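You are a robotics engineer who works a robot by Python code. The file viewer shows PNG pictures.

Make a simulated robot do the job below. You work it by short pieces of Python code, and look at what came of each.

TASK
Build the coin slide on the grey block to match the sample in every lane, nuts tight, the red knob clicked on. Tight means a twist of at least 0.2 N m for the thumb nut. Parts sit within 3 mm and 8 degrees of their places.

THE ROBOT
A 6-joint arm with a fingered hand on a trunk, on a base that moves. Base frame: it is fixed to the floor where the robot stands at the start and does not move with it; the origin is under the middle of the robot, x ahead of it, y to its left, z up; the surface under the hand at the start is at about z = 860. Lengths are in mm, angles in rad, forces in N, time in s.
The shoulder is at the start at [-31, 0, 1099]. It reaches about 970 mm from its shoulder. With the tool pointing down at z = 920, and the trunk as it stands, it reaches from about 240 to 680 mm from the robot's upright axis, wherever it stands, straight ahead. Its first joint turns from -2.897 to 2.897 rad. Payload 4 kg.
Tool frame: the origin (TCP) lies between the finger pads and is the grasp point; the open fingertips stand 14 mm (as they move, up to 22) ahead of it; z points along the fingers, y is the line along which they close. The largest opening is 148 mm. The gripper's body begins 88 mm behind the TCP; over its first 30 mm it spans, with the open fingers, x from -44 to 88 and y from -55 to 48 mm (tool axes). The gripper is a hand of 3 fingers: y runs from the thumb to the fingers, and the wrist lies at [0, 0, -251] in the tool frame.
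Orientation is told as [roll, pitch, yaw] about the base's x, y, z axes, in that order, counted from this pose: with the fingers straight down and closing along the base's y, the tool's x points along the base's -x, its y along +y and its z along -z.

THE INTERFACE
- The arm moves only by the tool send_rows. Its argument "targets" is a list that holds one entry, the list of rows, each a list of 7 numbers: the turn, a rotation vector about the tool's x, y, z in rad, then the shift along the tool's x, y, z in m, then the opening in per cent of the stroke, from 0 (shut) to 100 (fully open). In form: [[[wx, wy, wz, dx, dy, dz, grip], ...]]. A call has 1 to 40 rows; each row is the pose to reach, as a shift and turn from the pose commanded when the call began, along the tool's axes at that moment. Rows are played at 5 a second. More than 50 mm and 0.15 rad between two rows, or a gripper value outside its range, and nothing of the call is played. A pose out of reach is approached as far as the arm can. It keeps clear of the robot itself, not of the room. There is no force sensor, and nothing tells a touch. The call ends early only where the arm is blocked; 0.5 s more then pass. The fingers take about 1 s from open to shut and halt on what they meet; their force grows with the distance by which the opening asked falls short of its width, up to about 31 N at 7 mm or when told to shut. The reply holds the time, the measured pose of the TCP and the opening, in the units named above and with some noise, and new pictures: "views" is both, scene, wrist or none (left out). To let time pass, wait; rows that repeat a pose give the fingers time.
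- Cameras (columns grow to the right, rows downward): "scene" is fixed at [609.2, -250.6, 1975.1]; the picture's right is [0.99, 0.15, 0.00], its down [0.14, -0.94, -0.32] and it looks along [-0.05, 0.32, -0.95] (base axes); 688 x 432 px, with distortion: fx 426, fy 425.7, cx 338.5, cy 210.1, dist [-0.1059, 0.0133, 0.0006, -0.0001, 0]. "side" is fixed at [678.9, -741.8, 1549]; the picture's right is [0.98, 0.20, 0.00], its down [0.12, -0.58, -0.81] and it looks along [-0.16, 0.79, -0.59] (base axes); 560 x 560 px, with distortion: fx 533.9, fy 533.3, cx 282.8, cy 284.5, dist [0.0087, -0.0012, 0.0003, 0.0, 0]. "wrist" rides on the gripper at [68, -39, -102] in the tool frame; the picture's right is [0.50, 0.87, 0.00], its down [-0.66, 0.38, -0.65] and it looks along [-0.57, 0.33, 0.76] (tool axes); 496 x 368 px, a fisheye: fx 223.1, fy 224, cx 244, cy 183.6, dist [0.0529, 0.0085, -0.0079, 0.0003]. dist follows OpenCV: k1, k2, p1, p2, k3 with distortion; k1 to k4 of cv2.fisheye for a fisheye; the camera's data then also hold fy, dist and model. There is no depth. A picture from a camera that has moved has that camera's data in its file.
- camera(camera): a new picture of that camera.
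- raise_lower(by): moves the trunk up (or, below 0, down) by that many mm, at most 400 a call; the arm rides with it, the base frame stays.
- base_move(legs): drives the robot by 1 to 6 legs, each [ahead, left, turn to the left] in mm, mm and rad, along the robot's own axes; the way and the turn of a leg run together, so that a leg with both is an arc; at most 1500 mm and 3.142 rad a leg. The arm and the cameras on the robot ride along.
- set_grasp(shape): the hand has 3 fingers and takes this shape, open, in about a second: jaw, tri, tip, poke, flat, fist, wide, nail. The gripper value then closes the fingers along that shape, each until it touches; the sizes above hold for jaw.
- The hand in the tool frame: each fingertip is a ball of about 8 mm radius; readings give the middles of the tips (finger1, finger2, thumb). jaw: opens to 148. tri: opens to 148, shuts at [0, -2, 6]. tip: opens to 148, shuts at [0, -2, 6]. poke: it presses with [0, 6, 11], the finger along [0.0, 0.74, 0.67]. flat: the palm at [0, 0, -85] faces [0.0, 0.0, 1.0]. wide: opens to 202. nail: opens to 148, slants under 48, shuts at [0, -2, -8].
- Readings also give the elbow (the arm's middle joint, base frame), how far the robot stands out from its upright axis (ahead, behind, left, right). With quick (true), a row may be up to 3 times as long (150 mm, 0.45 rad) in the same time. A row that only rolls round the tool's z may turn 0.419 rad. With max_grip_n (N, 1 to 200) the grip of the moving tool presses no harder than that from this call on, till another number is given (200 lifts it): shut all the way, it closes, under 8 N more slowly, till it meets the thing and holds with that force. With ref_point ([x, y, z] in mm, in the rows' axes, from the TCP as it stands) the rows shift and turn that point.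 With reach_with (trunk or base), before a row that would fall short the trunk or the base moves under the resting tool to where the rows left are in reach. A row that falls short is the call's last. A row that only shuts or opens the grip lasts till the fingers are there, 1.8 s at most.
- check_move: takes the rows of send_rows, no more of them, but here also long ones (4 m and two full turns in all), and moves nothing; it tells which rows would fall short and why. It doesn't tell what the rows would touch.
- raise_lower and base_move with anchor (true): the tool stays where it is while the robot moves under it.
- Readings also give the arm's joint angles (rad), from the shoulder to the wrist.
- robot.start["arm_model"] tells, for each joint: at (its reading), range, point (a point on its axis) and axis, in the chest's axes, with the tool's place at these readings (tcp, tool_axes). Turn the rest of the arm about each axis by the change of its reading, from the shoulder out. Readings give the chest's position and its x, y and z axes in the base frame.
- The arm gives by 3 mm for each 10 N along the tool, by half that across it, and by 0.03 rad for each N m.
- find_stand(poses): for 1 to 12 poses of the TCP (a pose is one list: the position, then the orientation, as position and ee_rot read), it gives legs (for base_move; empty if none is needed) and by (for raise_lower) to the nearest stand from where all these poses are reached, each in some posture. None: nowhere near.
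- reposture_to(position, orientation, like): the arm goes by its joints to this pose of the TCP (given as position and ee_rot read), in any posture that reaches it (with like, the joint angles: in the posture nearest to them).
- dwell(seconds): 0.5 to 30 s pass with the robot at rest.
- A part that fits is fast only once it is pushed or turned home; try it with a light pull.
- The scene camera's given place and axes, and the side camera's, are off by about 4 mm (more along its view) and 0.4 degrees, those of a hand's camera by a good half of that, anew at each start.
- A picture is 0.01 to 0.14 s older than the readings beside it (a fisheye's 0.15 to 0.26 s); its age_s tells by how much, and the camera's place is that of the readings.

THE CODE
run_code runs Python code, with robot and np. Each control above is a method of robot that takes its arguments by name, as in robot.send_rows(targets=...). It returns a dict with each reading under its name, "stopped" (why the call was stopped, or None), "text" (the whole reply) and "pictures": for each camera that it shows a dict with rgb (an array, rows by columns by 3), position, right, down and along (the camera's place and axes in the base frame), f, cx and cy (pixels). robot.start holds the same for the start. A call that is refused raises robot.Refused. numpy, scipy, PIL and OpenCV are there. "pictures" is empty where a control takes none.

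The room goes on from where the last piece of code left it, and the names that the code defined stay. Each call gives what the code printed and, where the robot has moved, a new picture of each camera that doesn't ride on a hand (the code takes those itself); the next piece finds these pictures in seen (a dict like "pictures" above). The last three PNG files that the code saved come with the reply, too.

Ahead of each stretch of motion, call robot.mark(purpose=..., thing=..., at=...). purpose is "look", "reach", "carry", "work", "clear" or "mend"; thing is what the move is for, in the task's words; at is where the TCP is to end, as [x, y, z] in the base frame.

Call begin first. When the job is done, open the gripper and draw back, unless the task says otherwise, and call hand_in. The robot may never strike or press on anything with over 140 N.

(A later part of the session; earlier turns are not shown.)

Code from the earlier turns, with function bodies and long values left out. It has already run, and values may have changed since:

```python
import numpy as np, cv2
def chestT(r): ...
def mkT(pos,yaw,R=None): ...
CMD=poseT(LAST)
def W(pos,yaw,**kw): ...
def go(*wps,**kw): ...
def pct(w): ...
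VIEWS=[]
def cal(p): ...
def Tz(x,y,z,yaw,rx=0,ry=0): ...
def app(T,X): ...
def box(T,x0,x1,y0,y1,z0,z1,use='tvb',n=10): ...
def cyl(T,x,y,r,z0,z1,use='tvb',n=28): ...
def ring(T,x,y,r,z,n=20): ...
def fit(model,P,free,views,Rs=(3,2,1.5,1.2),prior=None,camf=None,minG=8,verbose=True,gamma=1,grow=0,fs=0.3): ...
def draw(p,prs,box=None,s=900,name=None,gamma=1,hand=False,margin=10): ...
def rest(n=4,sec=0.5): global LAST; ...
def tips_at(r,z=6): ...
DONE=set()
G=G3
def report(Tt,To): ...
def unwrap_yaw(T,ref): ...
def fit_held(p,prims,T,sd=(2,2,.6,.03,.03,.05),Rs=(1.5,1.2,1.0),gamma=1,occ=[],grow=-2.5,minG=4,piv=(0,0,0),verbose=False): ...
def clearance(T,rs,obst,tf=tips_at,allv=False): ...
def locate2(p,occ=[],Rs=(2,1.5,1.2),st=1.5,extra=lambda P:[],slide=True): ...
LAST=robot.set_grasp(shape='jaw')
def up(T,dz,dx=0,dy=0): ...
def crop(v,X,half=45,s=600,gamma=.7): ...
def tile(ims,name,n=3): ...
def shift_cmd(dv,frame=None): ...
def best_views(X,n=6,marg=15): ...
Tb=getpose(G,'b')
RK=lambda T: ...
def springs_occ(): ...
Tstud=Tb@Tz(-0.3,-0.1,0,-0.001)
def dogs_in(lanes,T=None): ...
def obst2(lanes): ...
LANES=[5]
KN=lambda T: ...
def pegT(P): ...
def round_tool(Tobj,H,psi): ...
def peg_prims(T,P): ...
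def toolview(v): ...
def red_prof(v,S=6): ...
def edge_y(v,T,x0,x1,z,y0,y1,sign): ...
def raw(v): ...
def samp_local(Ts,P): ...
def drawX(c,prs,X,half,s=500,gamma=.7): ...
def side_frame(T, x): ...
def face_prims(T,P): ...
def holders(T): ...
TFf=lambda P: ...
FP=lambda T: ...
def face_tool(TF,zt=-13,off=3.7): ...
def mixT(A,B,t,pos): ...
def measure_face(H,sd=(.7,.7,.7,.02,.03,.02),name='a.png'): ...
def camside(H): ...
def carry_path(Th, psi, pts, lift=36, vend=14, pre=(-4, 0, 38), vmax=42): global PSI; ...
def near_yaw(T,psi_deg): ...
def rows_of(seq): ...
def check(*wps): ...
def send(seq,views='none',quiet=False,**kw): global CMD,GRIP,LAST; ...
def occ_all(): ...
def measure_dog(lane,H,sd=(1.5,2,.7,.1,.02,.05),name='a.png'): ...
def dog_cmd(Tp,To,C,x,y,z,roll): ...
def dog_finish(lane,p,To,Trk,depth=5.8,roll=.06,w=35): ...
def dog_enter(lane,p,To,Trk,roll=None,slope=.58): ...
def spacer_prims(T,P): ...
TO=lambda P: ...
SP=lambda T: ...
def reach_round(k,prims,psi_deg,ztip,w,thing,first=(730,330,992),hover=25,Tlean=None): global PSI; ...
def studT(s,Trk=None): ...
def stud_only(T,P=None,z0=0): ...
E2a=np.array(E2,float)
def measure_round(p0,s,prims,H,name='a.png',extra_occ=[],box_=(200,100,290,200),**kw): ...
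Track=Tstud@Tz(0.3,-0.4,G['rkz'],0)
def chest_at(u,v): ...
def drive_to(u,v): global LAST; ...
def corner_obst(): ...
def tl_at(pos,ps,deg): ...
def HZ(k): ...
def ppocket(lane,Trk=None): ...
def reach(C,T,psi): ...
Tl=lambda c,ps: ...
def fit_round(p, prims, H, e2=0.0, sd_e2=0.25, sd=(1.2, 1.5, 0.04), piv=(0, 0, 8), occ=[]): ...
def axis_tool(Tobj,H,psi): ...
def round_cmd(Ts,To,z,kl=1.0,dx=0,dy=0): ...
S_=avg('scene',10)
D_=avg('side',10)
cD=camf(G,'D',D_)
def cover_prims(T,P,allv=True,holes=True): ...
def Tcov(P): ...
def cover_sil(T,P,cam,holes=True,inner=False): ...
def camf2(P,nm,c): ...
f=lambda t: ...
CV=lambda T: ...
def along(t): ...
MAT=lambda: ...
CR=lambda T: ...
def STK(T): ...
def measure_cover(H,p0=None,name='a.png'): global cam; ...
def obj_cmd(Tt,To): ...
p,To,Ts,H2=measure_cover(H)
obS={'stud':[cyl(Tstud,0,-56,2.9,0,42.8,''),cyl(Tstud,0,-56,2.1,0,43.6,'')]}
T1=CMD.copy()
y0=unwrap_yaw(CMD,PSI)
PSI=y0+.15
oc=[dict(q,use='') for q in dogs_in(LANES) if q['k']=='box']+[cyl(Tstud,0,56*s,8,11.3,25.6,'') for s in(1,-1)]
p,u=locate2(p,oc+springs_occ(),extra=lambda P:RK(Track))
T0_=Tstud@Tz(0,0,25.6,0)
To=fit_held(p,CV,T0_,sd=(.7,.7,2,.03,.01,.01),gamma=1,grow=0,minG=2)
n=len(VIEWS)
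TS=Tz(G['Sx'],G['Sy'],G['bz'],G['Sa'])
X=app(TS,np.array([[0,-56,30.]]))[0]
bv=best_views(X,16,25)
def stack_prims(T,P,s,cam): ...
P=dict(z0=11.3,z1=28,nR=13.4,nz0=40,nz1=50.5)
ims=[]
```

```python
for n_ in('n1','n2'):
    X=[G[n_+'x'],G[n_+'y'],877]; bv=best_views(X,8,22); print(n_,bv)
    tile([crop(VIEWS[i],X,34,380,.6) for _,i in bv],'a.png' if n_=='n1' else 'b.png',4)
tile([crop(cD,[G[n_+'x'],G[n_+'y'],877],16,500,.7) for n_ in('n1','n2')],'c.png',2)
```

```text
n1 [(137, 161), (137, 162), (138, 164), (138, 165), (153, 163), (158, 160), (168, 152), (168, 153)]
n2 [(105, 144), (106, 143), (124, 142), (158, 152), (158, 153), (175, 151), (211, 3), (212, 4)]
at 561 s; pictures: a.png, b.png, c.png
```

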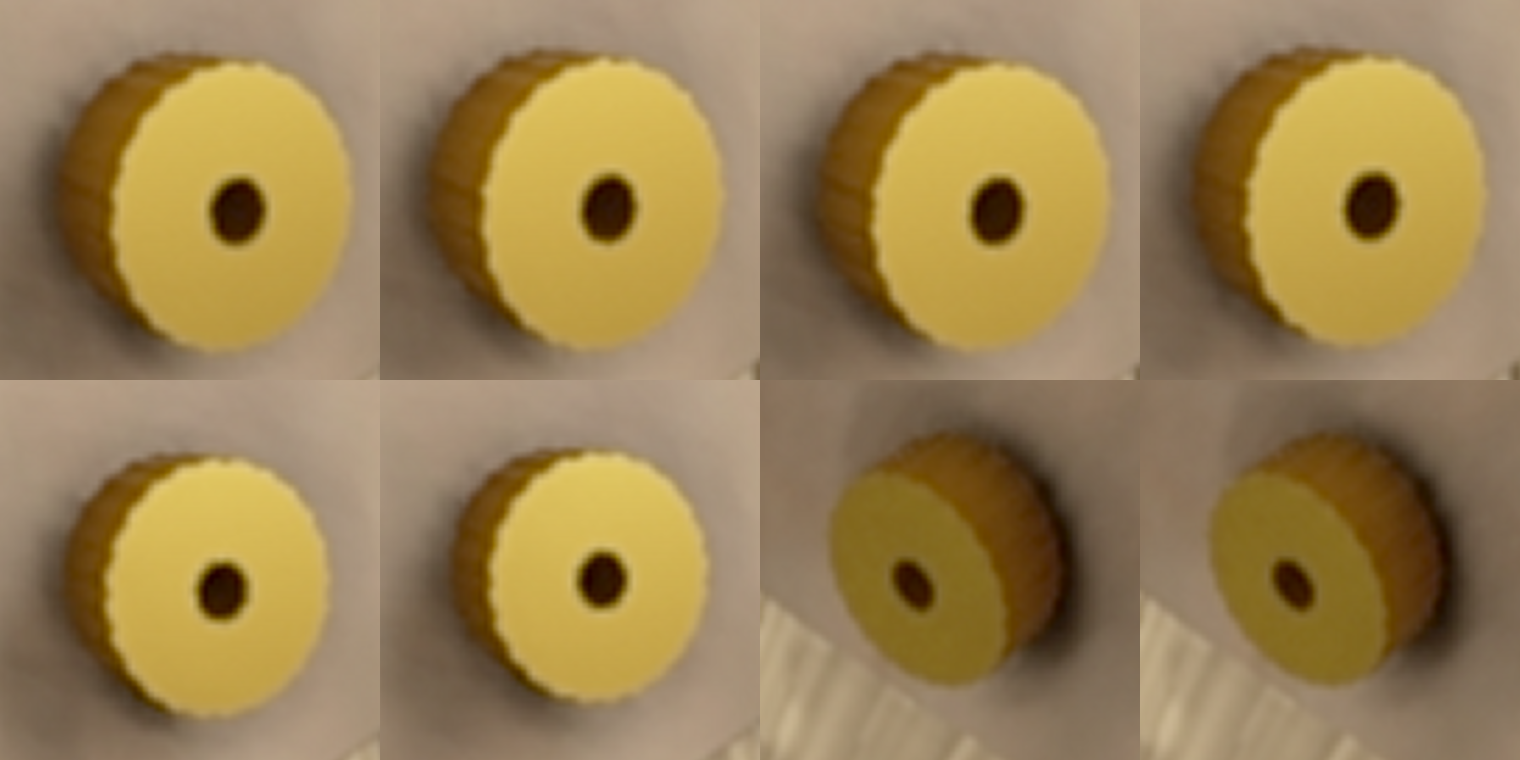

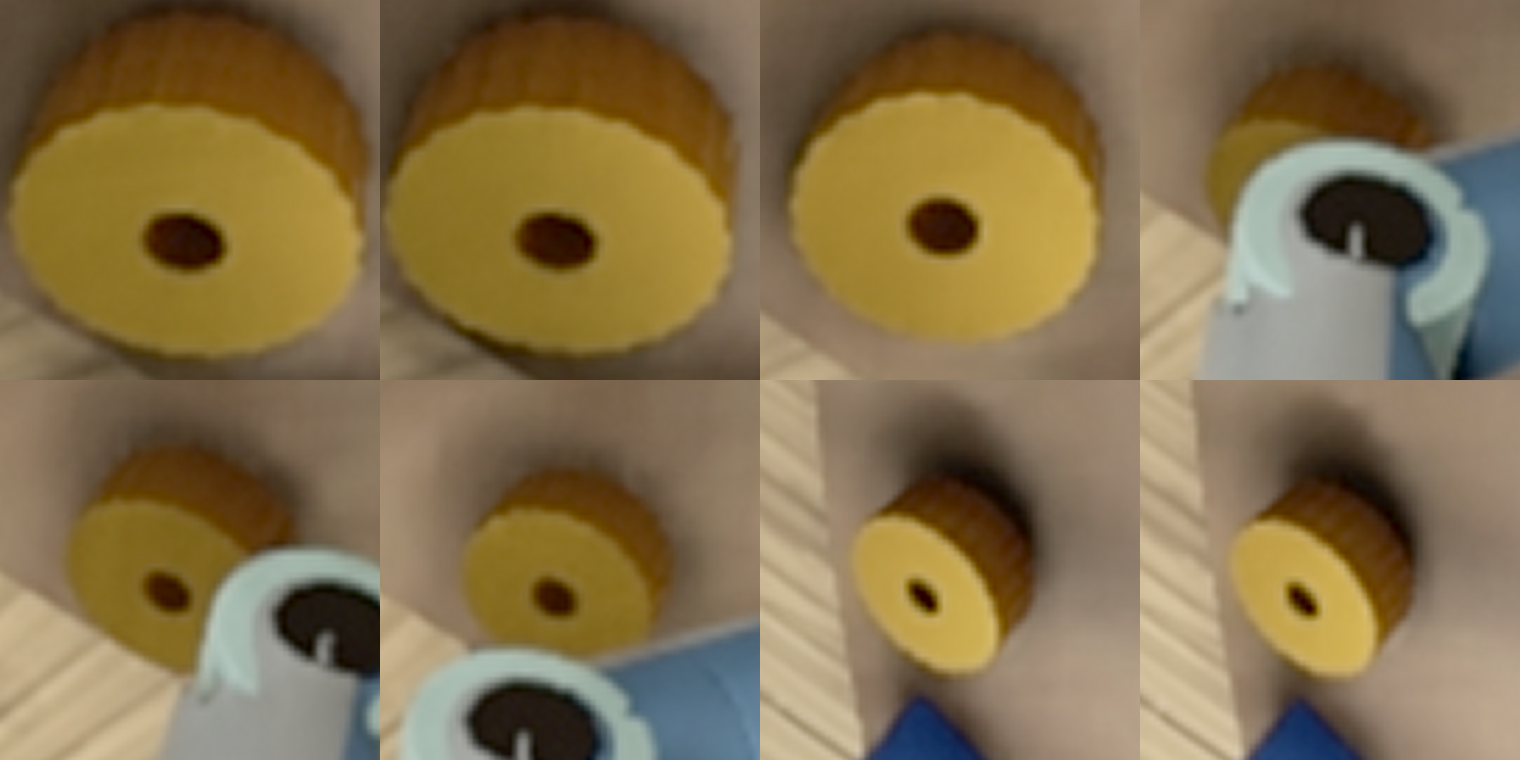

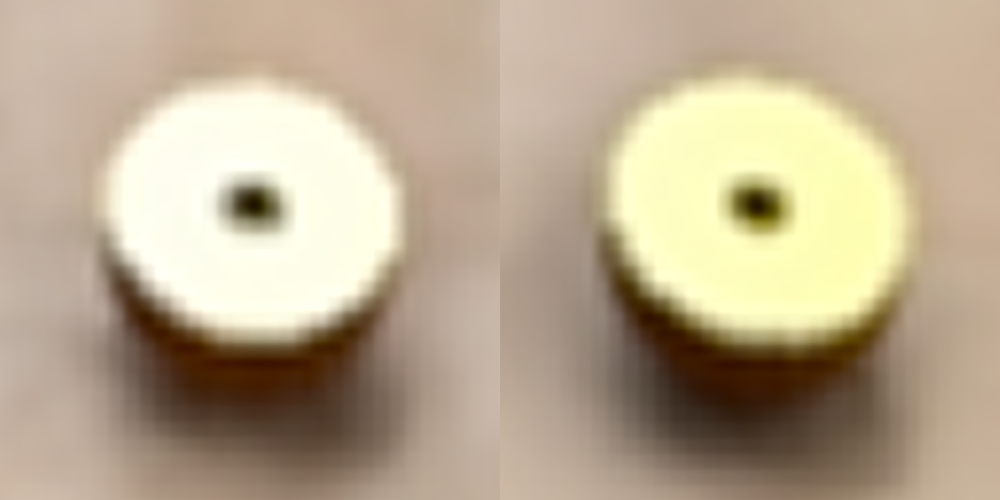

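```python
def nut_prims(T,P): return [cyl(T,0,0,P['nR'],P['nz0'],P['nH'],'tvb',32),ring(T,0,0,P['nh'],P['nH'],12)]
P=dict(G); P.update(nR=13.3,nz0=4.,nH=14.,nh=2.9)
vv={'W%d'%(100+i):cal(VIEWS[i]) for i in(161,160,152,144,142,151,3)}; vv.update(S=S_,D=D_)
use={'W261':['n1'],'W260':['n1'],'W252':['n1'],'W244':['n2'],'W242':['n2'],'W251':['n1'],'W103':['n2','n1'],'S':['n1','n2'],'D':['n1','n2']}
P=fit(lambda P,nm:[q for k_ in use[nm] for q in nut_prims(Tz(P[k_+'x'],P[k_+'y'],869.5,0),P)],P,dict(n1x=2,n1y=2,n2x=2,n2y=2,nR=1,nz0=2,nH=1.5,nh=.5),vv,Rs=(2,1.5,1.2,1),camf=camf2,minG=3,gamma=.7)
G.update({k_:P[k_] for k_ in['n1x','n1y','n2x','n2y','nR','nz0','nH','nh']})
tile([drawX(vv[k_],nut_prims(Tz(P[use[k_][0]+'x'],P[use[k_][0]+'y'],869.5,0),P),[P[use[k_][0]+'x'],P[use[k_][0]+'y'],877],36,400,.6) for k_ in['W261','W260','W252','W244','W242','W103']],'a.png',3)
```

```text
n1x=649.35(0.05) n1y=-252.10(0.06) n2x=717.13(0.05) n2y=-254.89(0.06) nR=13.45(0.03) nz0=3.62(0.16) nH=13.67(0.07) nh=3.07(0.04)
   W261:46/0.46 W260:68/0.32 W252:36/0.43 W244:65/0.31 W242:67/0.22 W251:66/0.31 W103:135/0.32 S:136/0.14 D:133/0.49
at 561 s; pictures: a.png
```

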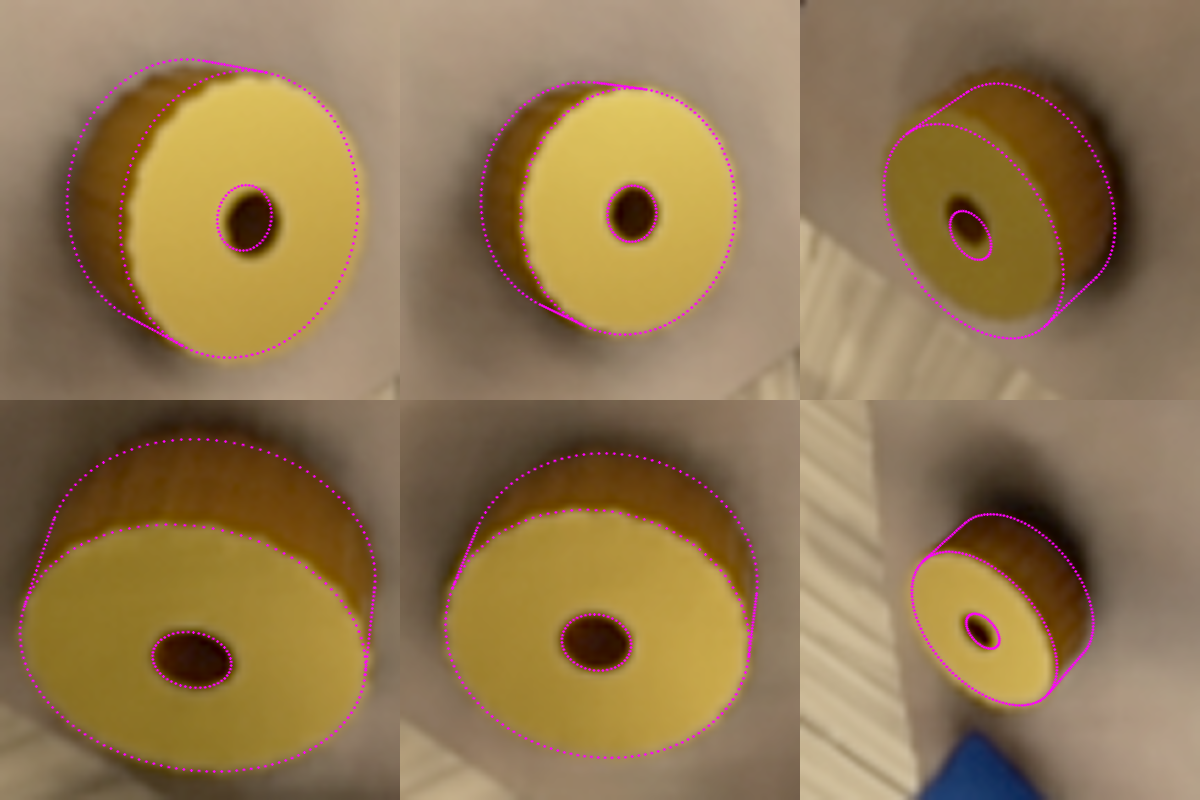

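```python
G.update(n1z=869.5,n2z=869.5,nR=13.4,nz0=3.8,nH=13.8,nh=3.05); NUT=lambda T:nut_prims(T,G)
ob3=obst2(LANES); ob3['cover']=[box(Tstud,-20,20,-68,68,28,36)]
for s in(1,-1):
    cl=[]
    for ps in range(-230,100,15):
        T=mkT(app(Tstud,np.array([[0,56*s,46+6.]]))[0],np.radians(ps)); o={k_:v for k_,v in ob3.items() if k_!='cover'}; o['block']=[q_ for q_ in o['block'] if q_['k']=='box']
        cl.append(clearance(T,[19,26],o))
    print(s,sorted(cl)[:3])
q,To,tp=reach_round('n1',NUT,20,9.8,38,'thumb nut',first=(705,170,1000),hover=25)
print(LAST['joint angles'])
```

```text
1 [(12.5, 'dogs', 'F1', 0, 19.0), (12.5, 'dogs', 'F1', 0, 19.0), (12.5, 'dogs', 'F2', 0, 19.0)]
-1 [(12.5, 'dogs', 'F1', 0, 19.0), (12.5, 'dogs', 'F1', 0, 19.0), (12.5, 'dogs', 'F1', 0, 19.0)]
rest pos [ 648.38 -250.5   909.42] rot [  1.85   0.3  348.59] dev [-0.98  1.6  -0.88] [ 1.6  0.9 -0.5] w 36.8 [[23.3, 13.7, 6.2], [-24.3, 13.4, 5.7], [0.2, -26.7, 6.1]]
part in target frame [-0.85  1.74  0.23] roll,pitch,yaw mrad [ 0. -0.  0.]
rest pos [ 649.   -252.29  884.28] rot [  1.55   0.72 348.03] dev [ 0.01 -1.13 -0.82] [ 2.8  2.1 -1.5] w 36.8 [[23.3, 13.7, 6.2], [-24.3, 13.4, 5.7], [0.2, -26.7, 6.1]]
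part in target frame [ 0.25 -1.61  0.48] roll,pitch,yaw mrad [ 0. -0.  0.]
tips in part frame F1,F2,T [[-26.3, 4.6, 8.1], [18.5, 20.6, 8.6], [9.2, -25.5, 8.2]]
[0.503, 1.051, 0.0, 1.047, 0.044, 0.981, -2.641]
at 568 s; pictures: scene, side, a.png
```

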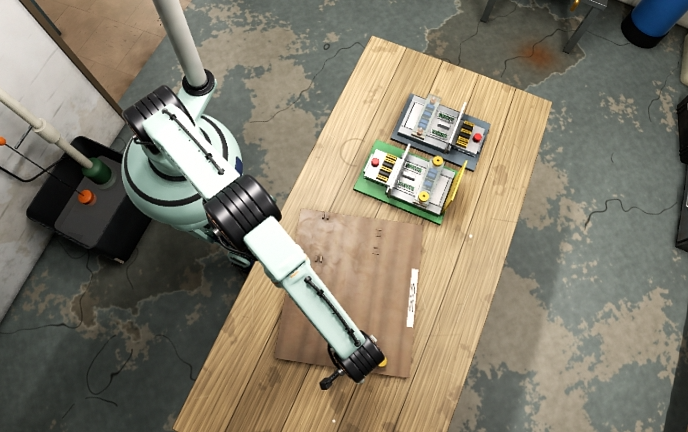

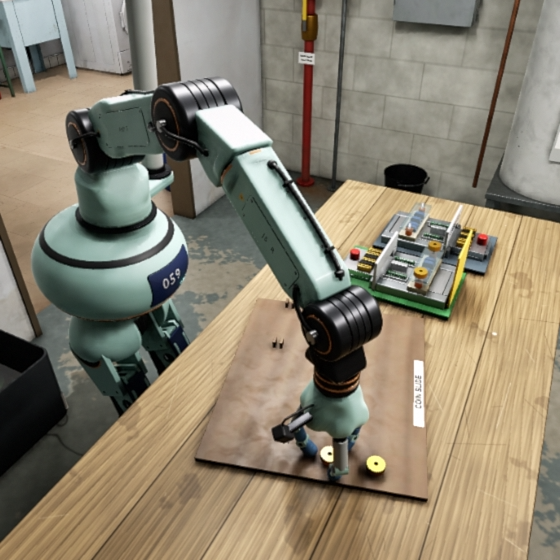

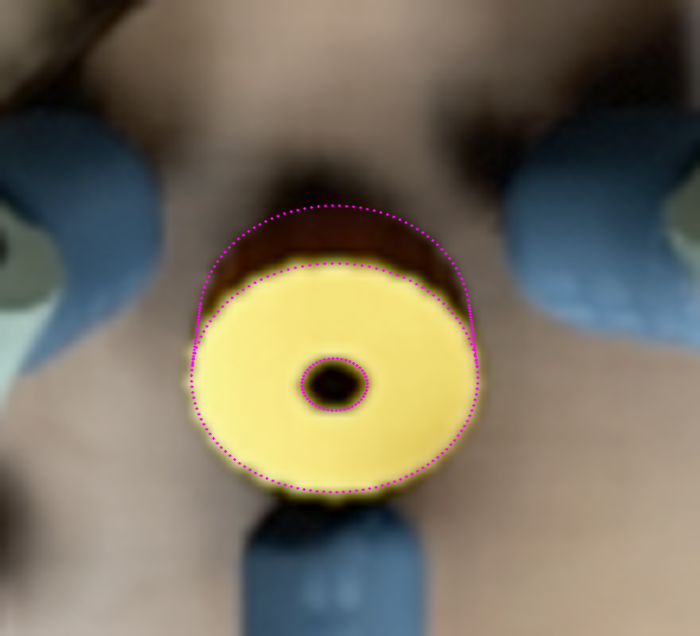

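```python
send([(up(CMD,.8),0)]*2,max_grip_n=8)
H=np.linalg.inv(q['T'])@To
p=rest(); H=fit_round(p,NUT,H,e2=.2,sd_e2=.5,sd=(1.2,1.,.03)); To=p['T']@H; print(To[:3,3],To[:3,2])
draw(cal(p),NUT(To),(195,105,295,205),800,'a.png',gamma=.7)
```

```text
t 569.6 pos [649.3, -252.0, 886.0] dev [ 0.31 -0.84  0.1 ] w 19.7 tips [[18.2, 9.9, 5.8], [-15.6, 10.4, 6.5], [-0.1, -17.5, 5.3]]
rest pos [ 649.86 -251.97  885.12] rot [  2.12   0.63 348.63] dev [ 0.87 -0.81 -0.78] [ 3.4  2.2 -0.9] w 19.7 [[18.2, 9.9, 5.8], [-15.6, 10.4, 6.5], [-0.1, -17.5, 5.3]]
in hand: e2 0.02 perp -2.34 grip height 8.42 lean e2 -0.030 perp -0.005
[ 648.26 -250.27  870.71] [-0.02 -0.02  1.  ]
at 570 s; pictures: scene, side, a.png
```

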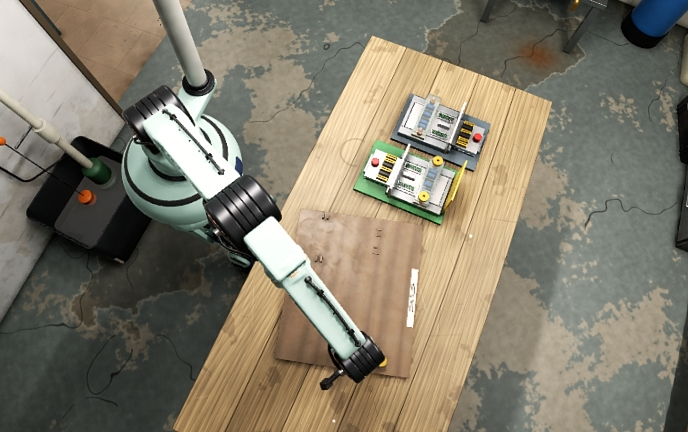

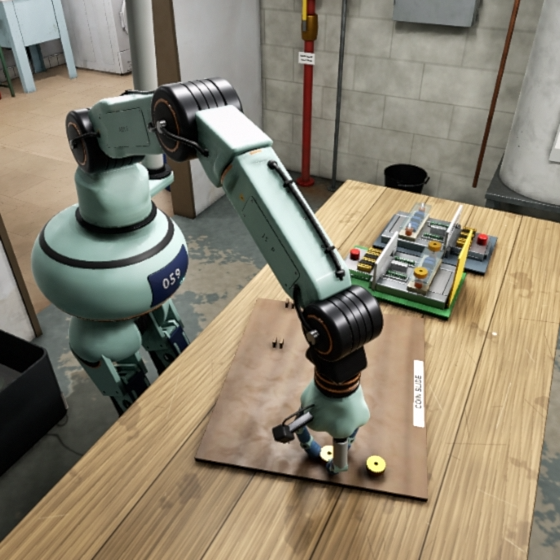

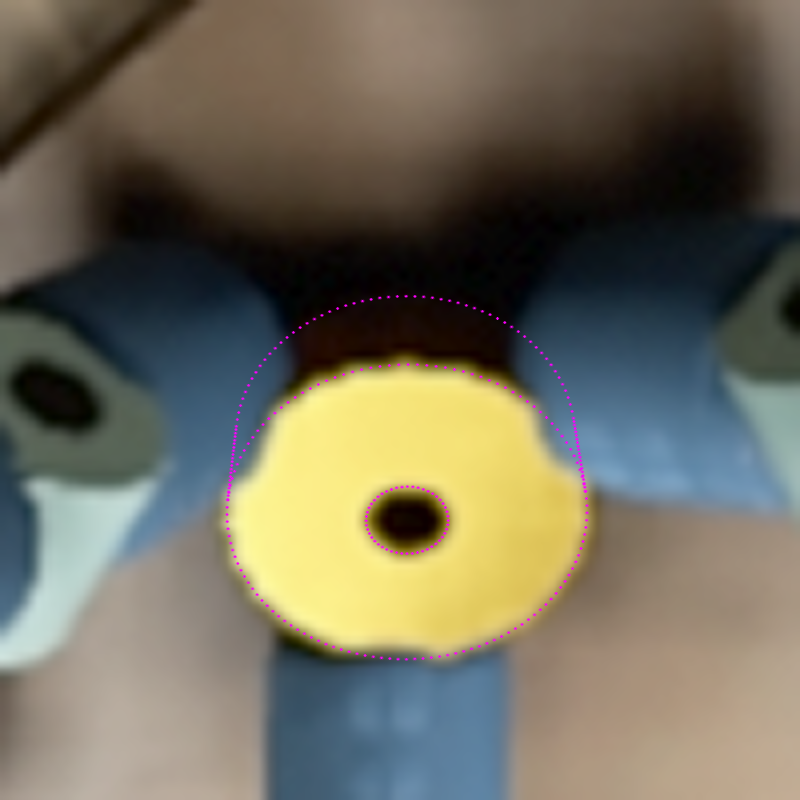

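```python
H[:3,:3]=np.c_[E2a,np.cross([0,0,-1.],E2a),[0,0,-1.]]
psi=np.radians(94); Th=round_tool(Tstud@Tz(0,56,62,0),H,psi); print(reach(chestT(LAST),Th,psi))
robot.mark(purpose='carry',thing='thumb nut',at=(Th[:3,3]-[0,0,19]).tolist())
carry_path(Th,psi,[(655,-200,985,.05,45),(715,100,1005,.5,90),(755,390,1005,.92,55)],lift=30,pre=(-4,-10,22))
print(LAST['joint angles'])
p=rest(); H2=fit_round(p,NUT,H,e2=-.3,sd_e2=.6,sd=(1.2,1.,.03))
oc=[dict(q,use='') for q in dogs_in(LANES) if q['k']=='box']+[cyl(Tstud,0,56*s,8,11.3,28,'') for s in(1,-1)]
p,u=locate2(p,[dict(NUT(p['T']@H2)[0],use='')]+oc+springs_occ(),extra=lambda P:RK(Track)); To=p['T']@H2
print((np.linalg.inv(Tstud)@To)[:3,3])
draw(cal(p),NUT(To)+STK(Tstud)+cover_prims(Tstud@Tz(0,0,28,0),G),(185,70,305,200),1100,'a.png',gamma=.9)
```

```text
(array([-0.65,  1.15,  0.  ,  0.59, -0.05,  1.34, -2.75]), 0.0)
[-0.648, 1.157, 0.0, 0.579, -0.049, 1.347, -2.745]
rest pos [783.8  479.12 969.24] rot [  -0.76    1.73 1635.72] dev [ 1.51 -2.29 -0.71] [-1.7 -0.9 -4.9] w 20.7 [[17.3, 9.9, 4.8], [-15.9, 8.5, 6.0], [-0.1, -17.5, 5.3]]
in hand: e2 0.28 perp -1.76 grip height 8.54 lean e2 0.006 perp 0.017
view shift [ 1.03  0.73  0.67  1.72  1.19 -1.14] slide 63.05 0.67 0.0025
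[ 3.14 55.47 61.84]
at 576 s; pictures: scene, side, a.png
```

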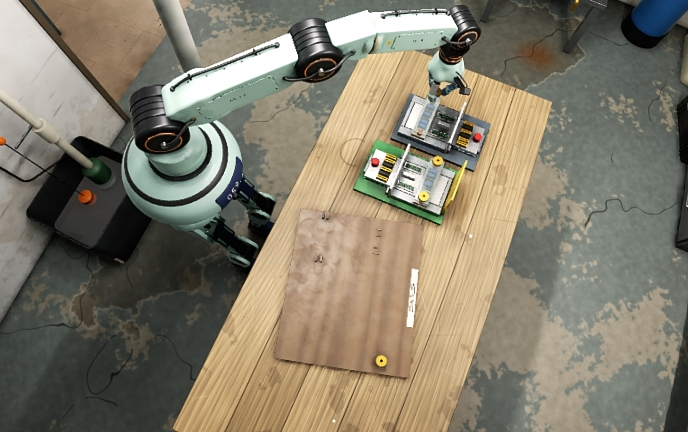

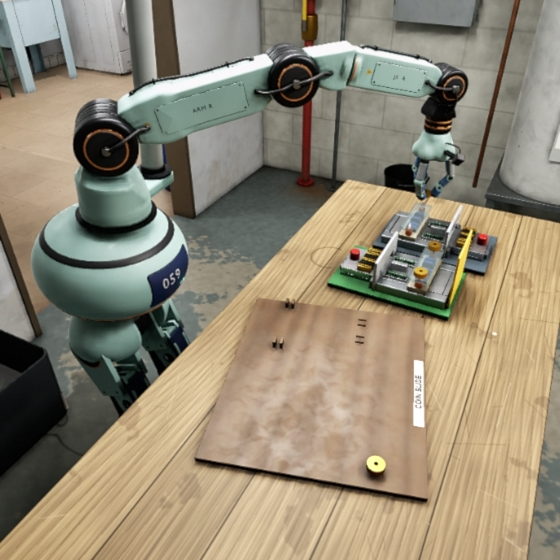

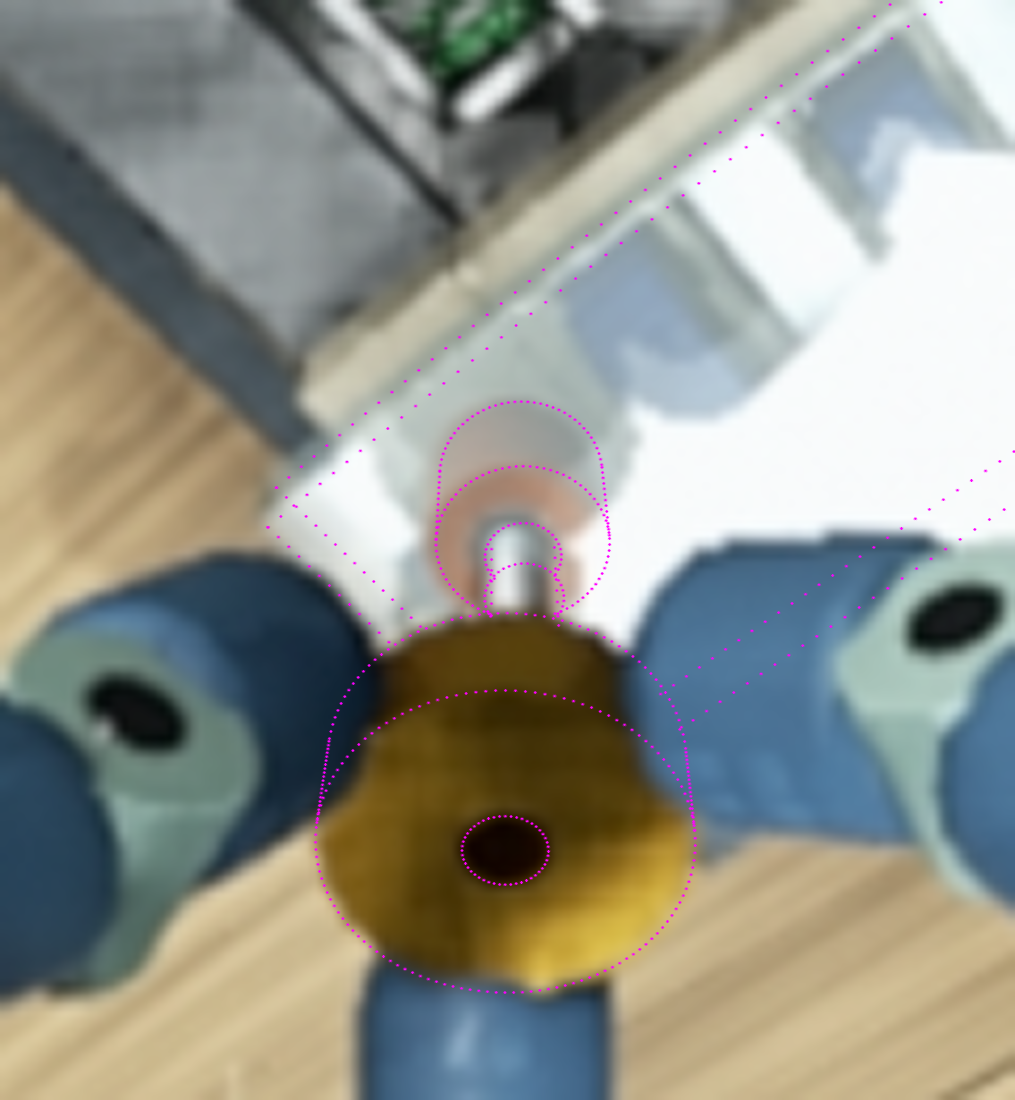

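```python
def stud_fit(p,s,To,sd=(.6,.6,.01,.001,.001,.001)):
    Ts0=Tstud@Tz(0,56*s,0,0); M=lambda T:[cyl(T,0,0,2.9,28.5,42.5,'v',18),cyl(T,0,0,8,12.5,27.5,'tvb',20),ring(T,0,0,3.45,27.6,10)]
    Ts=fit_held(p,M,Ts0,sd=sd,occ=[dict(NUT(To)[0],use='')],grow=0,minG=3,gamma=1); print('stud vs model',(np.linalg.inv(Ts0)@Ts)[:2,3]); return Ts,M
Ts,M=stud_fit(p,1,To); print('nut vs stud',(np.linalg.inv(Ts)@To)[:3,3])
c=cal(p); print('image right in block frame',(Tb[:3,:3].T@np.array(c['right'])).round(2))
draw(c,NUT(To)+M(Ts),(215,105,275,165),900,'a.png',gamma=1)
```

```text
stud vs model [ 1.   -0.07]
nut vs stud [ 2.13 -0.46 61.84]
image right in block frame [-0.65 -0.76  0.  ]
at 576 s; pictures: a.png
```

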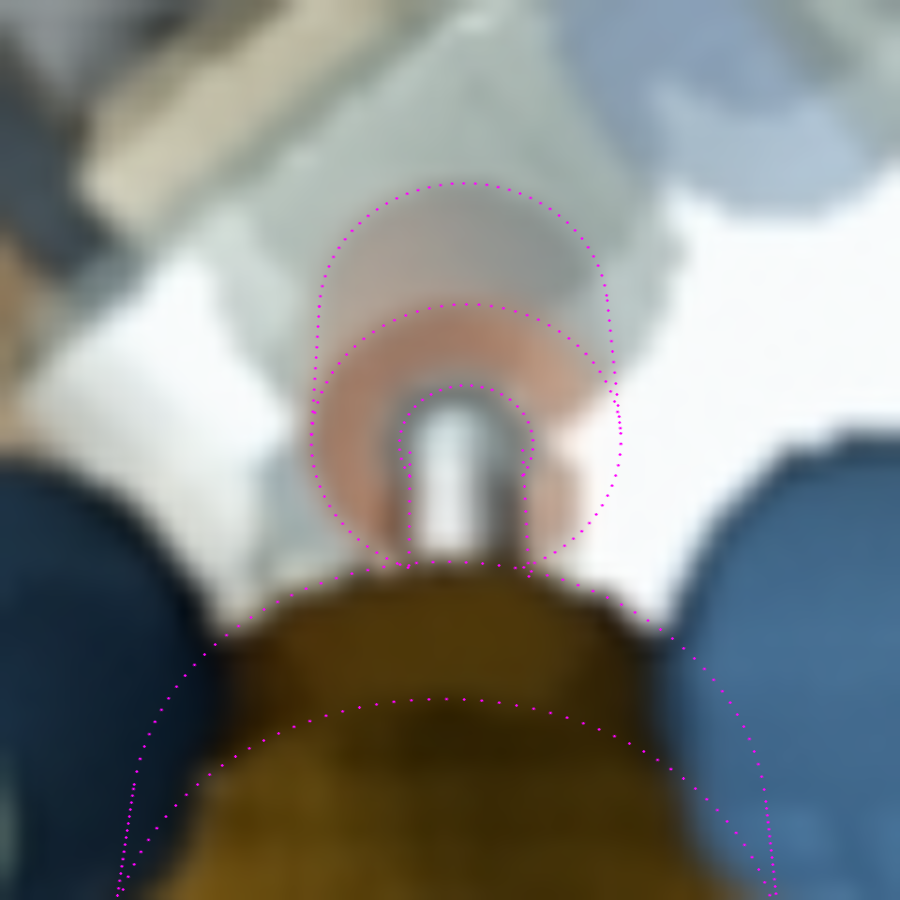

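```python
H=H2.copy()
def measure_nut(s,H,off,name='a.png',p0=None):
    p0=p0 or rest(); Hn=fit_round(p0,NUT,H,e2=0.1,sd_e2=.5,sd=(1.,1.,.02))
    oc=[dict(q,use='') for q in dogs_in(LANES) if q['k']=='box']+[cyl(Tstud,0,56*k_,8,11.3,28,'') for k_ in(1,-1)]
    p,u=locate2(p0,[dict(NUT(p0['T']@Hn)[0],use='')]+oc+springs_occ()+NUTS_ON(),extra=lambda P:RK(Track)); To=p['T']@Hn
    Ts=Tstud@Tz(off[0],56*s+off[1],0,0); d=(np.linalg.inv(Ts)@To)[:3,3]; print('nut foot vs stud',d,'axis',To[:3,2].round(3))
    M=[cyl(Ts,0,0,2.9,28.5,42.5,'v',18),cyl(Ts,0,0,8,12.5,27.5,'tvb',20)]
    draw(cal(p),NUT(To)+M+cover_prims(Tstud@Tz(0,0,28,0),G,holes=False),(195,90,295,200),900,name,gamma=.9)
    return p,To,d,Hn,Ts
NUTS_ON=lambda:[]
go(dict(T=shift_cmd([-2.1,.7,-8]),v=6,b=2),dict(T=shift_cmd([-2.1,.7,-15.3]),v=4),quiet=True)
p,To,d,H2,Ts=measure_nut(1,H,(.75,.3))
```

```text
rest pos [779.95 481.18 952.88] rot [  -1.2     2.31 1636.85] dev [-0.5  -1.47 -1.77] [-2.2 -1.4 -3.8] w 21.2 [[17.3, 9.9, 4.8], [-15.6, 8.6, 5.3], [-0.1, -17.5, 5.3]]
in hand: e2 0.13 perp -1.72 grip height 8.77 lean e2 0.001 perp 0.022
view shift [ 1.91  0.69  0.98  1.9   1.03 -1.06] slide 63.06 0.55 0.0028
nut foot vs stud [-0.93  0.23 45.56] axis [0.02 0.01 1.  ]
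at 578 s; pictures: scene, side, a.png
```

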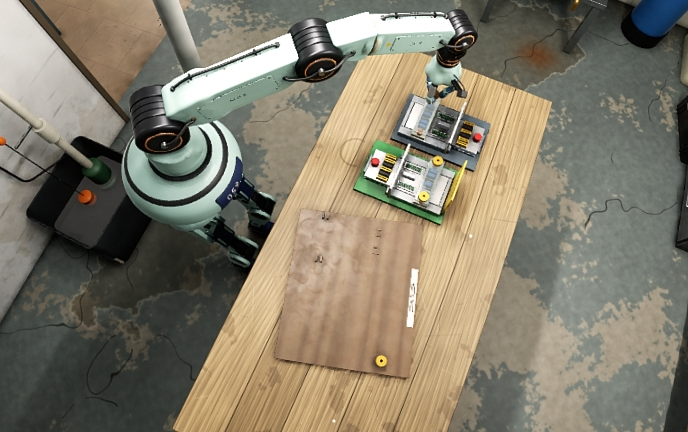

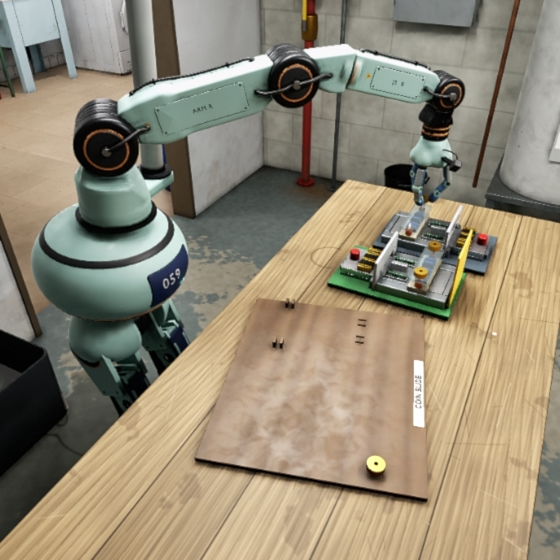

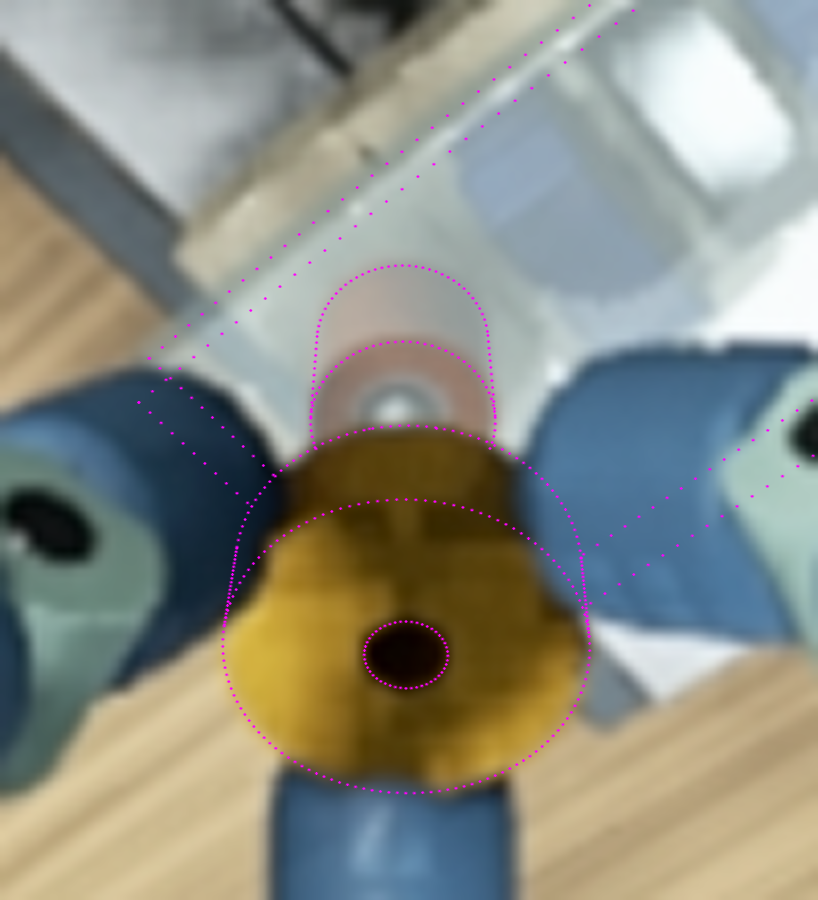

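```python
go(dict(T=shift_cmd([.6,-.1,-.6]),v=1.5),dict(T=shift_cmd([.6,-.1,-4.2]),v=1.3),quiet=True)
p,To,d,H3,Ts=measure_nut(1,H2,(.75,.3))
```

```text
rest pos [780.41 481.6  950.39] rot [  -1.39    2.42 1636.37] dev [-0.59 -0.79 -0.05] [-2.3 -1.5 -4.2] w 21.2 [[17.1, 10.6, 4.7], [-15.9, 8.7, 6.1], [-0.1, -17.5, 5.3]]
in hand: e2 0.42 perp -1.80 grip height 8.90 lean e2 0.005 perp 0.029
view shift [ 2.6   0.26  1.03  1.84 -0.65 -1.64] slide 63.13 0.52 0.0039
nut foot vs stud [-0.08  0.6  42.99] axis [0.02 0.02 1.  ]
at 580 s; pictures: scene, side, a.png
```

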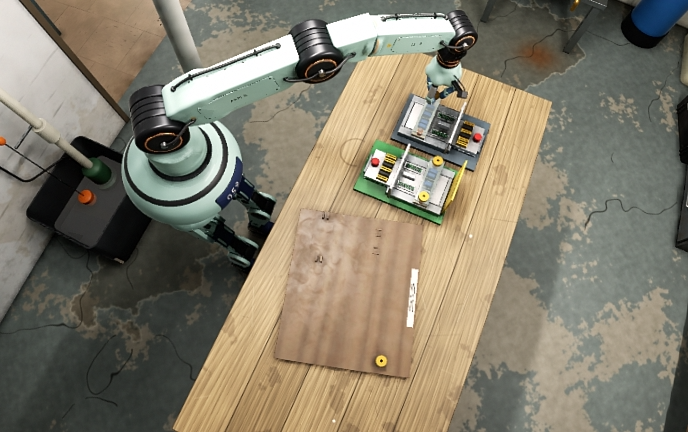

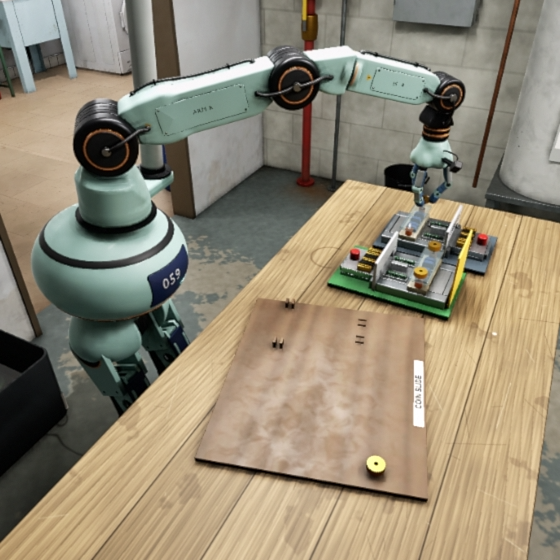

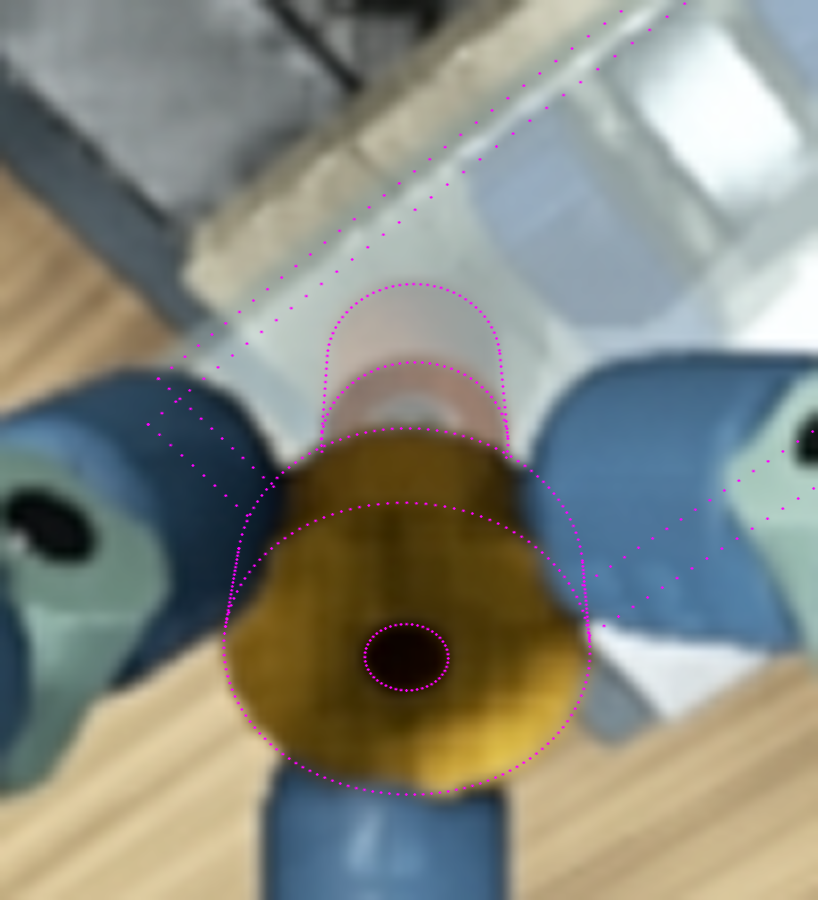

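```python
def turn_seq(T0,c,ang,dz,g,step=.4,ramp=True):
    # turn about the upright axis through c (base xy) by ang, sinking by dz
    n=int(np.ceil(abs(ang)/step)); 
    if ramp:
        w=np.r_[.55,np.ones(max(n-1,0)),.55] if n>1 else np.ones(1)
    else: w=np.ones(n)
    t=np.cumsum(w)/w.sum(); out=[]
    for k_ in t:
        D=Tz(c[0],c[1],dz*k_,0)@Tz(0,0,0,ang*k_)@Tz(-c[0],-c[1],0,0); out.append((D@T0,g))
    return out
cen=app(CMD,np.array([[.6,1.6,0]]))[0]; print(cen)
robot.mark(purpose='work',thing='thumb nut',at=(CMD[:3,3]-[0,0,7]).tolist())
T1=up(CMD,-1.6); seq=[(T1,0)]+turn_seq(T1,cen,-2.8,-.8,0,step=.25)
try:
    send(seq,max_grip_n=10); PSI-=2.8
except robot.Refused as e: print('refused',e)
p,To,d,H3,Ts=measure_nut(1,H3,(.4,0)); print(LAST['joint angles'])
```

```text
[779.45 481.68 950.45]
t 583.3 pos [778.5, 478.7, 947.8] dev [ 0.27 -1.79 -0.25] w 21.1 tips [[16.3, 9.7, 5.3], [-17.5, 9.1, 6.3], [-0.1, -17.5, 5.3]]
rest pos [778.11 479.22 947.78] rot [   -0.35    -0.33 -1163.8 ] dev [-0.12 -1.27 -0.26] [-0.4  0.2 -4.4] w 21.3 [[16.3, 9.7, 5.3], [-17.5, 9.1, 6.3], [-0.1, -17.5, 5.3]]
in hand: e2 0.62 perp -1.67 grip height 8.26 lean e2 -0.002 perp 0.028
view shift [ 0.37  0.61  0.91  1.52  1.91 -1.43] slide 62.33 0.16 0.0037
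nut foot vs stud [-0.71  0.57 40.9 ] axis [-0.02 -0.02  1.  ]
[-0.648, 1.148, 0.0, 0.656, -0.049, 1.276, 0.059]
at 584 s; pictures: scene, side, a.png
```

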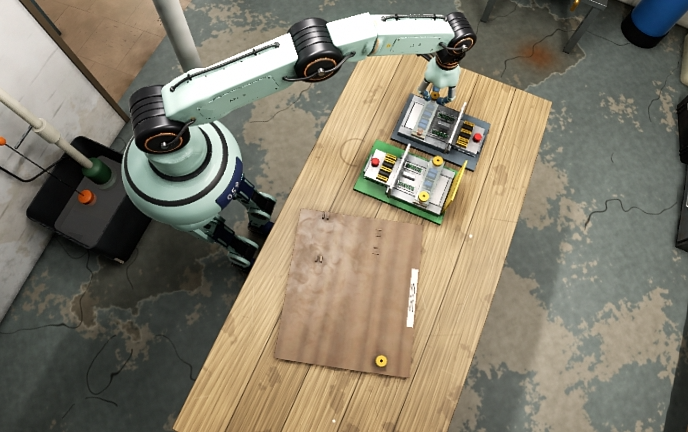

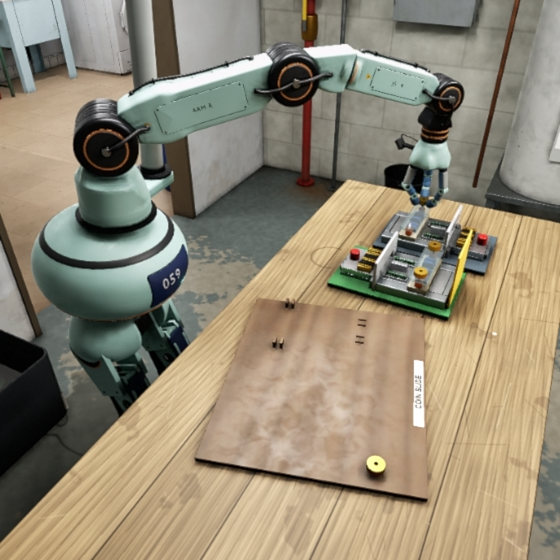

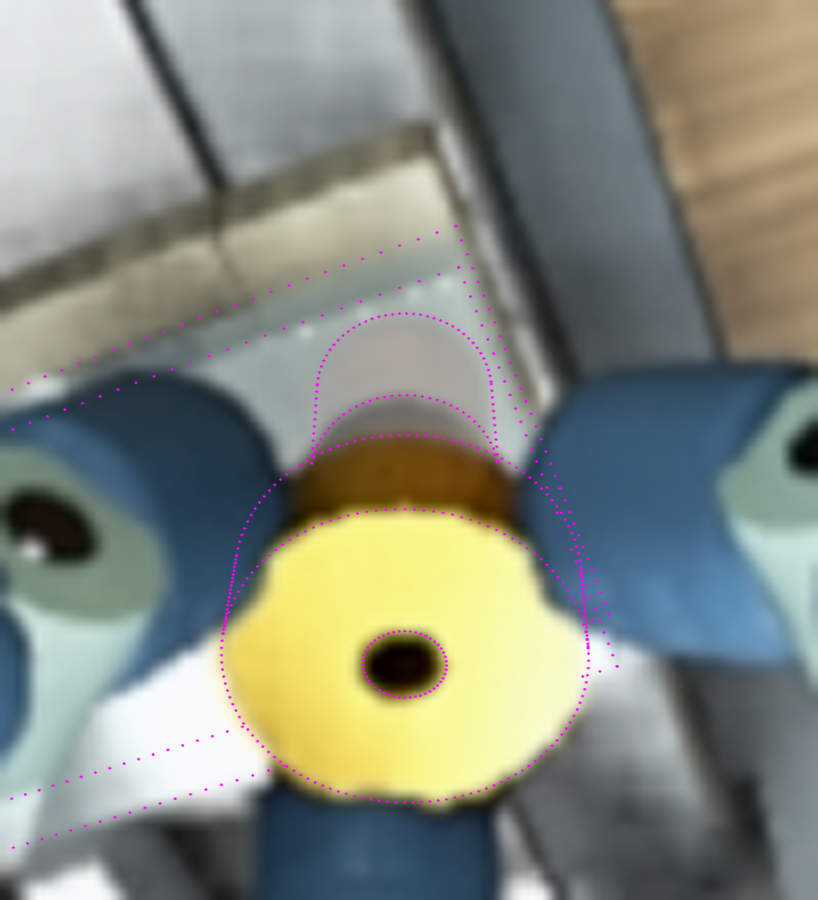

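```python
T1=up(CMD,-1.3); seq=[(T1,0)]+turn_seq(T1,cen,-2.8,-.9,0,step=.3)
send(seq); PSI-=2.8
p,To,d,H3,Ts=measure_nut(1,H3,(.4,0)); print(LAST['joint angles'])
```

```text
t 586.5 pos [779.9, 481.7, 947.0] dev [-0.31 -1.51  1.15] w 21.3 tips [[17.4, 10.2, 4.7], [-15.5, 10.2, 4.6], [-0.1, -16.1, 5.0]]
rest pos [780.07 481.82 947.07] rot [   2.38    3.19 2317.68] dev [-0.14 -1.39  1.22] [-4.  -0.4 -6.1] w 21.3 [[17.4, 10.2, 4.7], [-15.5, 10.2, 4.6], [-0.1, -16.1, 5.0]]
in hand: e2 0.31 perp -2.95 grip height 8.51 lean e2 -0.010 perp 0.019
view shift [ 1.17  0.71 -0.7   1.62  0.14  0.47] slide 62.81 0.39 0.0043
nut foot vs stud [-0.49 -0.76 38.33] axis [0.01 0.02 1.  ]
[-0.651, 1.173, 0.0, 0.609, -0.051, 1.3, 2.862]
at 587 s; pictures: scene, side, a.png
```

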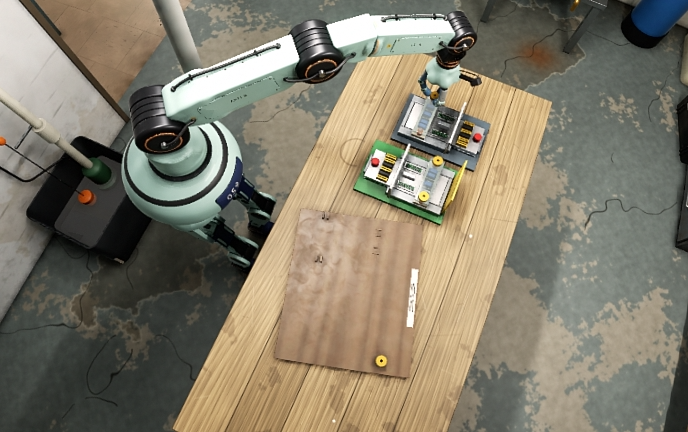

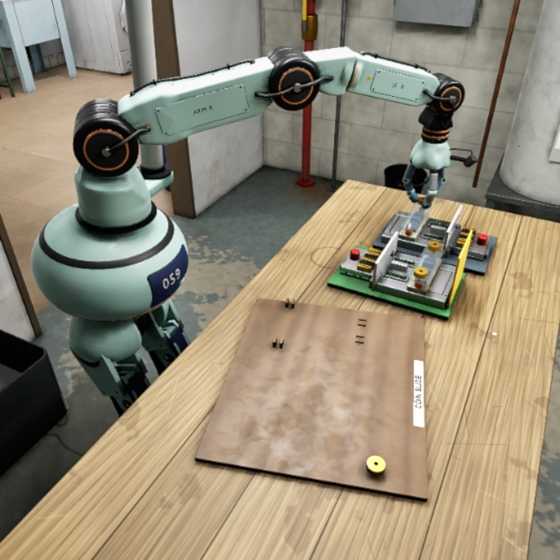

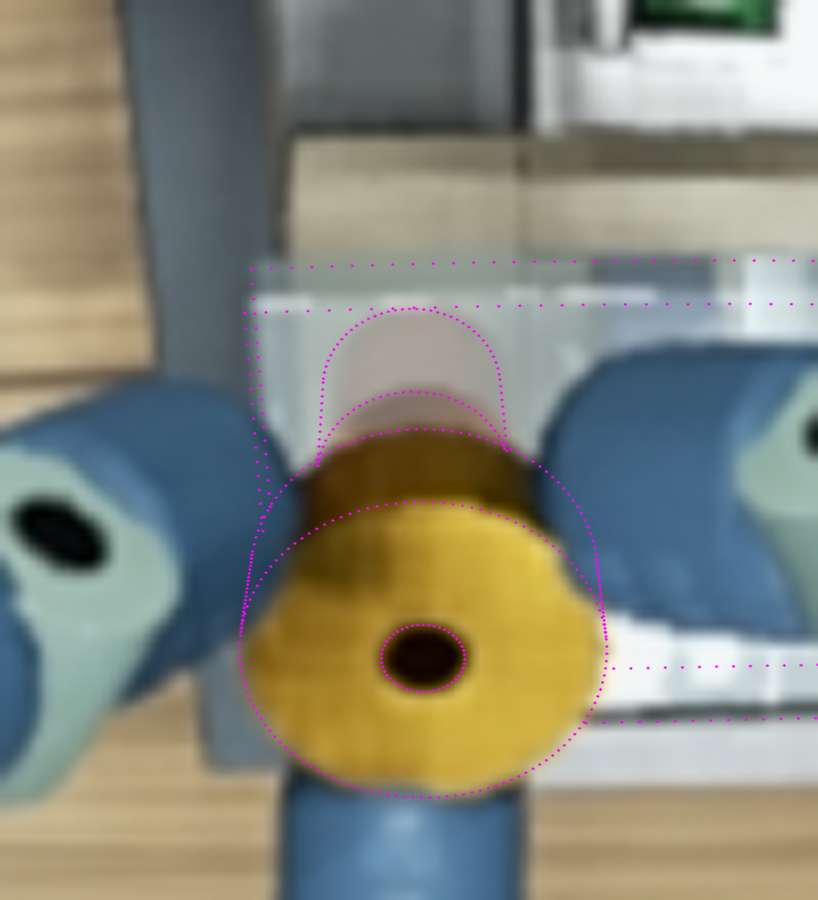

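```python
for i in(-3,-2,-1):
    v=VIEWS[i]; Hn=fit_round(v,NUT,H3,e2=.2,sd_e2=.8,sd=(1.5,1.,.01)); X=(v['T']@Hn)[:3,3]; print('nut in arm frame',X,'dev',v['T'][:3,3]-v['cmd'][:3,3])
def stroke(cen,zgrip,ang=5.6,pitch=1.,force=10,back=None,off=(.6,1.6),step=.4,wopen=37):
    global PSI
    back=ang if back is None else back; g=pct(wopen)
    T0=CMD.copy(); Ts_=mkT(np.array([0,0,zgrip]),unwrap_yaw(CMD,PSI)); Ts_[:2,3]=cen[:2]-(Ts_[:3,:3]@np.r_[off,0])[:2]
    sq=turn_seq(Ts_,cen,back,0,g,step=.41); dp=T0[:3,3]-Ts_[:3,3]
    for i,(T,_) in enumerate(sq): T[:3,3]+=dp*max(0,1-(i+1)/4)
    T1=sq[-1][0]
    seq=[(T0,g)]+sq+[(T1,0)]+turn_seq(T1,cen,-ang,-pitch*ang/2/np.pi,0,step=step)
    send(seq,max_grip_n=force); PSI+=back-ang
print(cen)
```

```text
in hand: e2 0.55 perp -1.77 grip height 8.97 lean e2 -0.008 perp 0.021
nut in arm frame [778.47 481.   935.43] dev [-0.59 -0.79 -0.05]
in hand: e2 0.90 perp -1.64 grip height 8.54 lean e2 -0.011 perp 0.020
nut in arm frame [779.98 480.06 933.24] dev [-0.12 -1.27 -0.26]
in hand: e2 0.49 perp -2.98 grip height 8.77 lean e2 -0.012 perp 0.017
nut in arm frame [778.58 478.95 932.31] dev [-0.14 -1.39  1.22]
[779.45 481.68 950.45]
at 587 s; pictures: none, as the robot has not moved
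```

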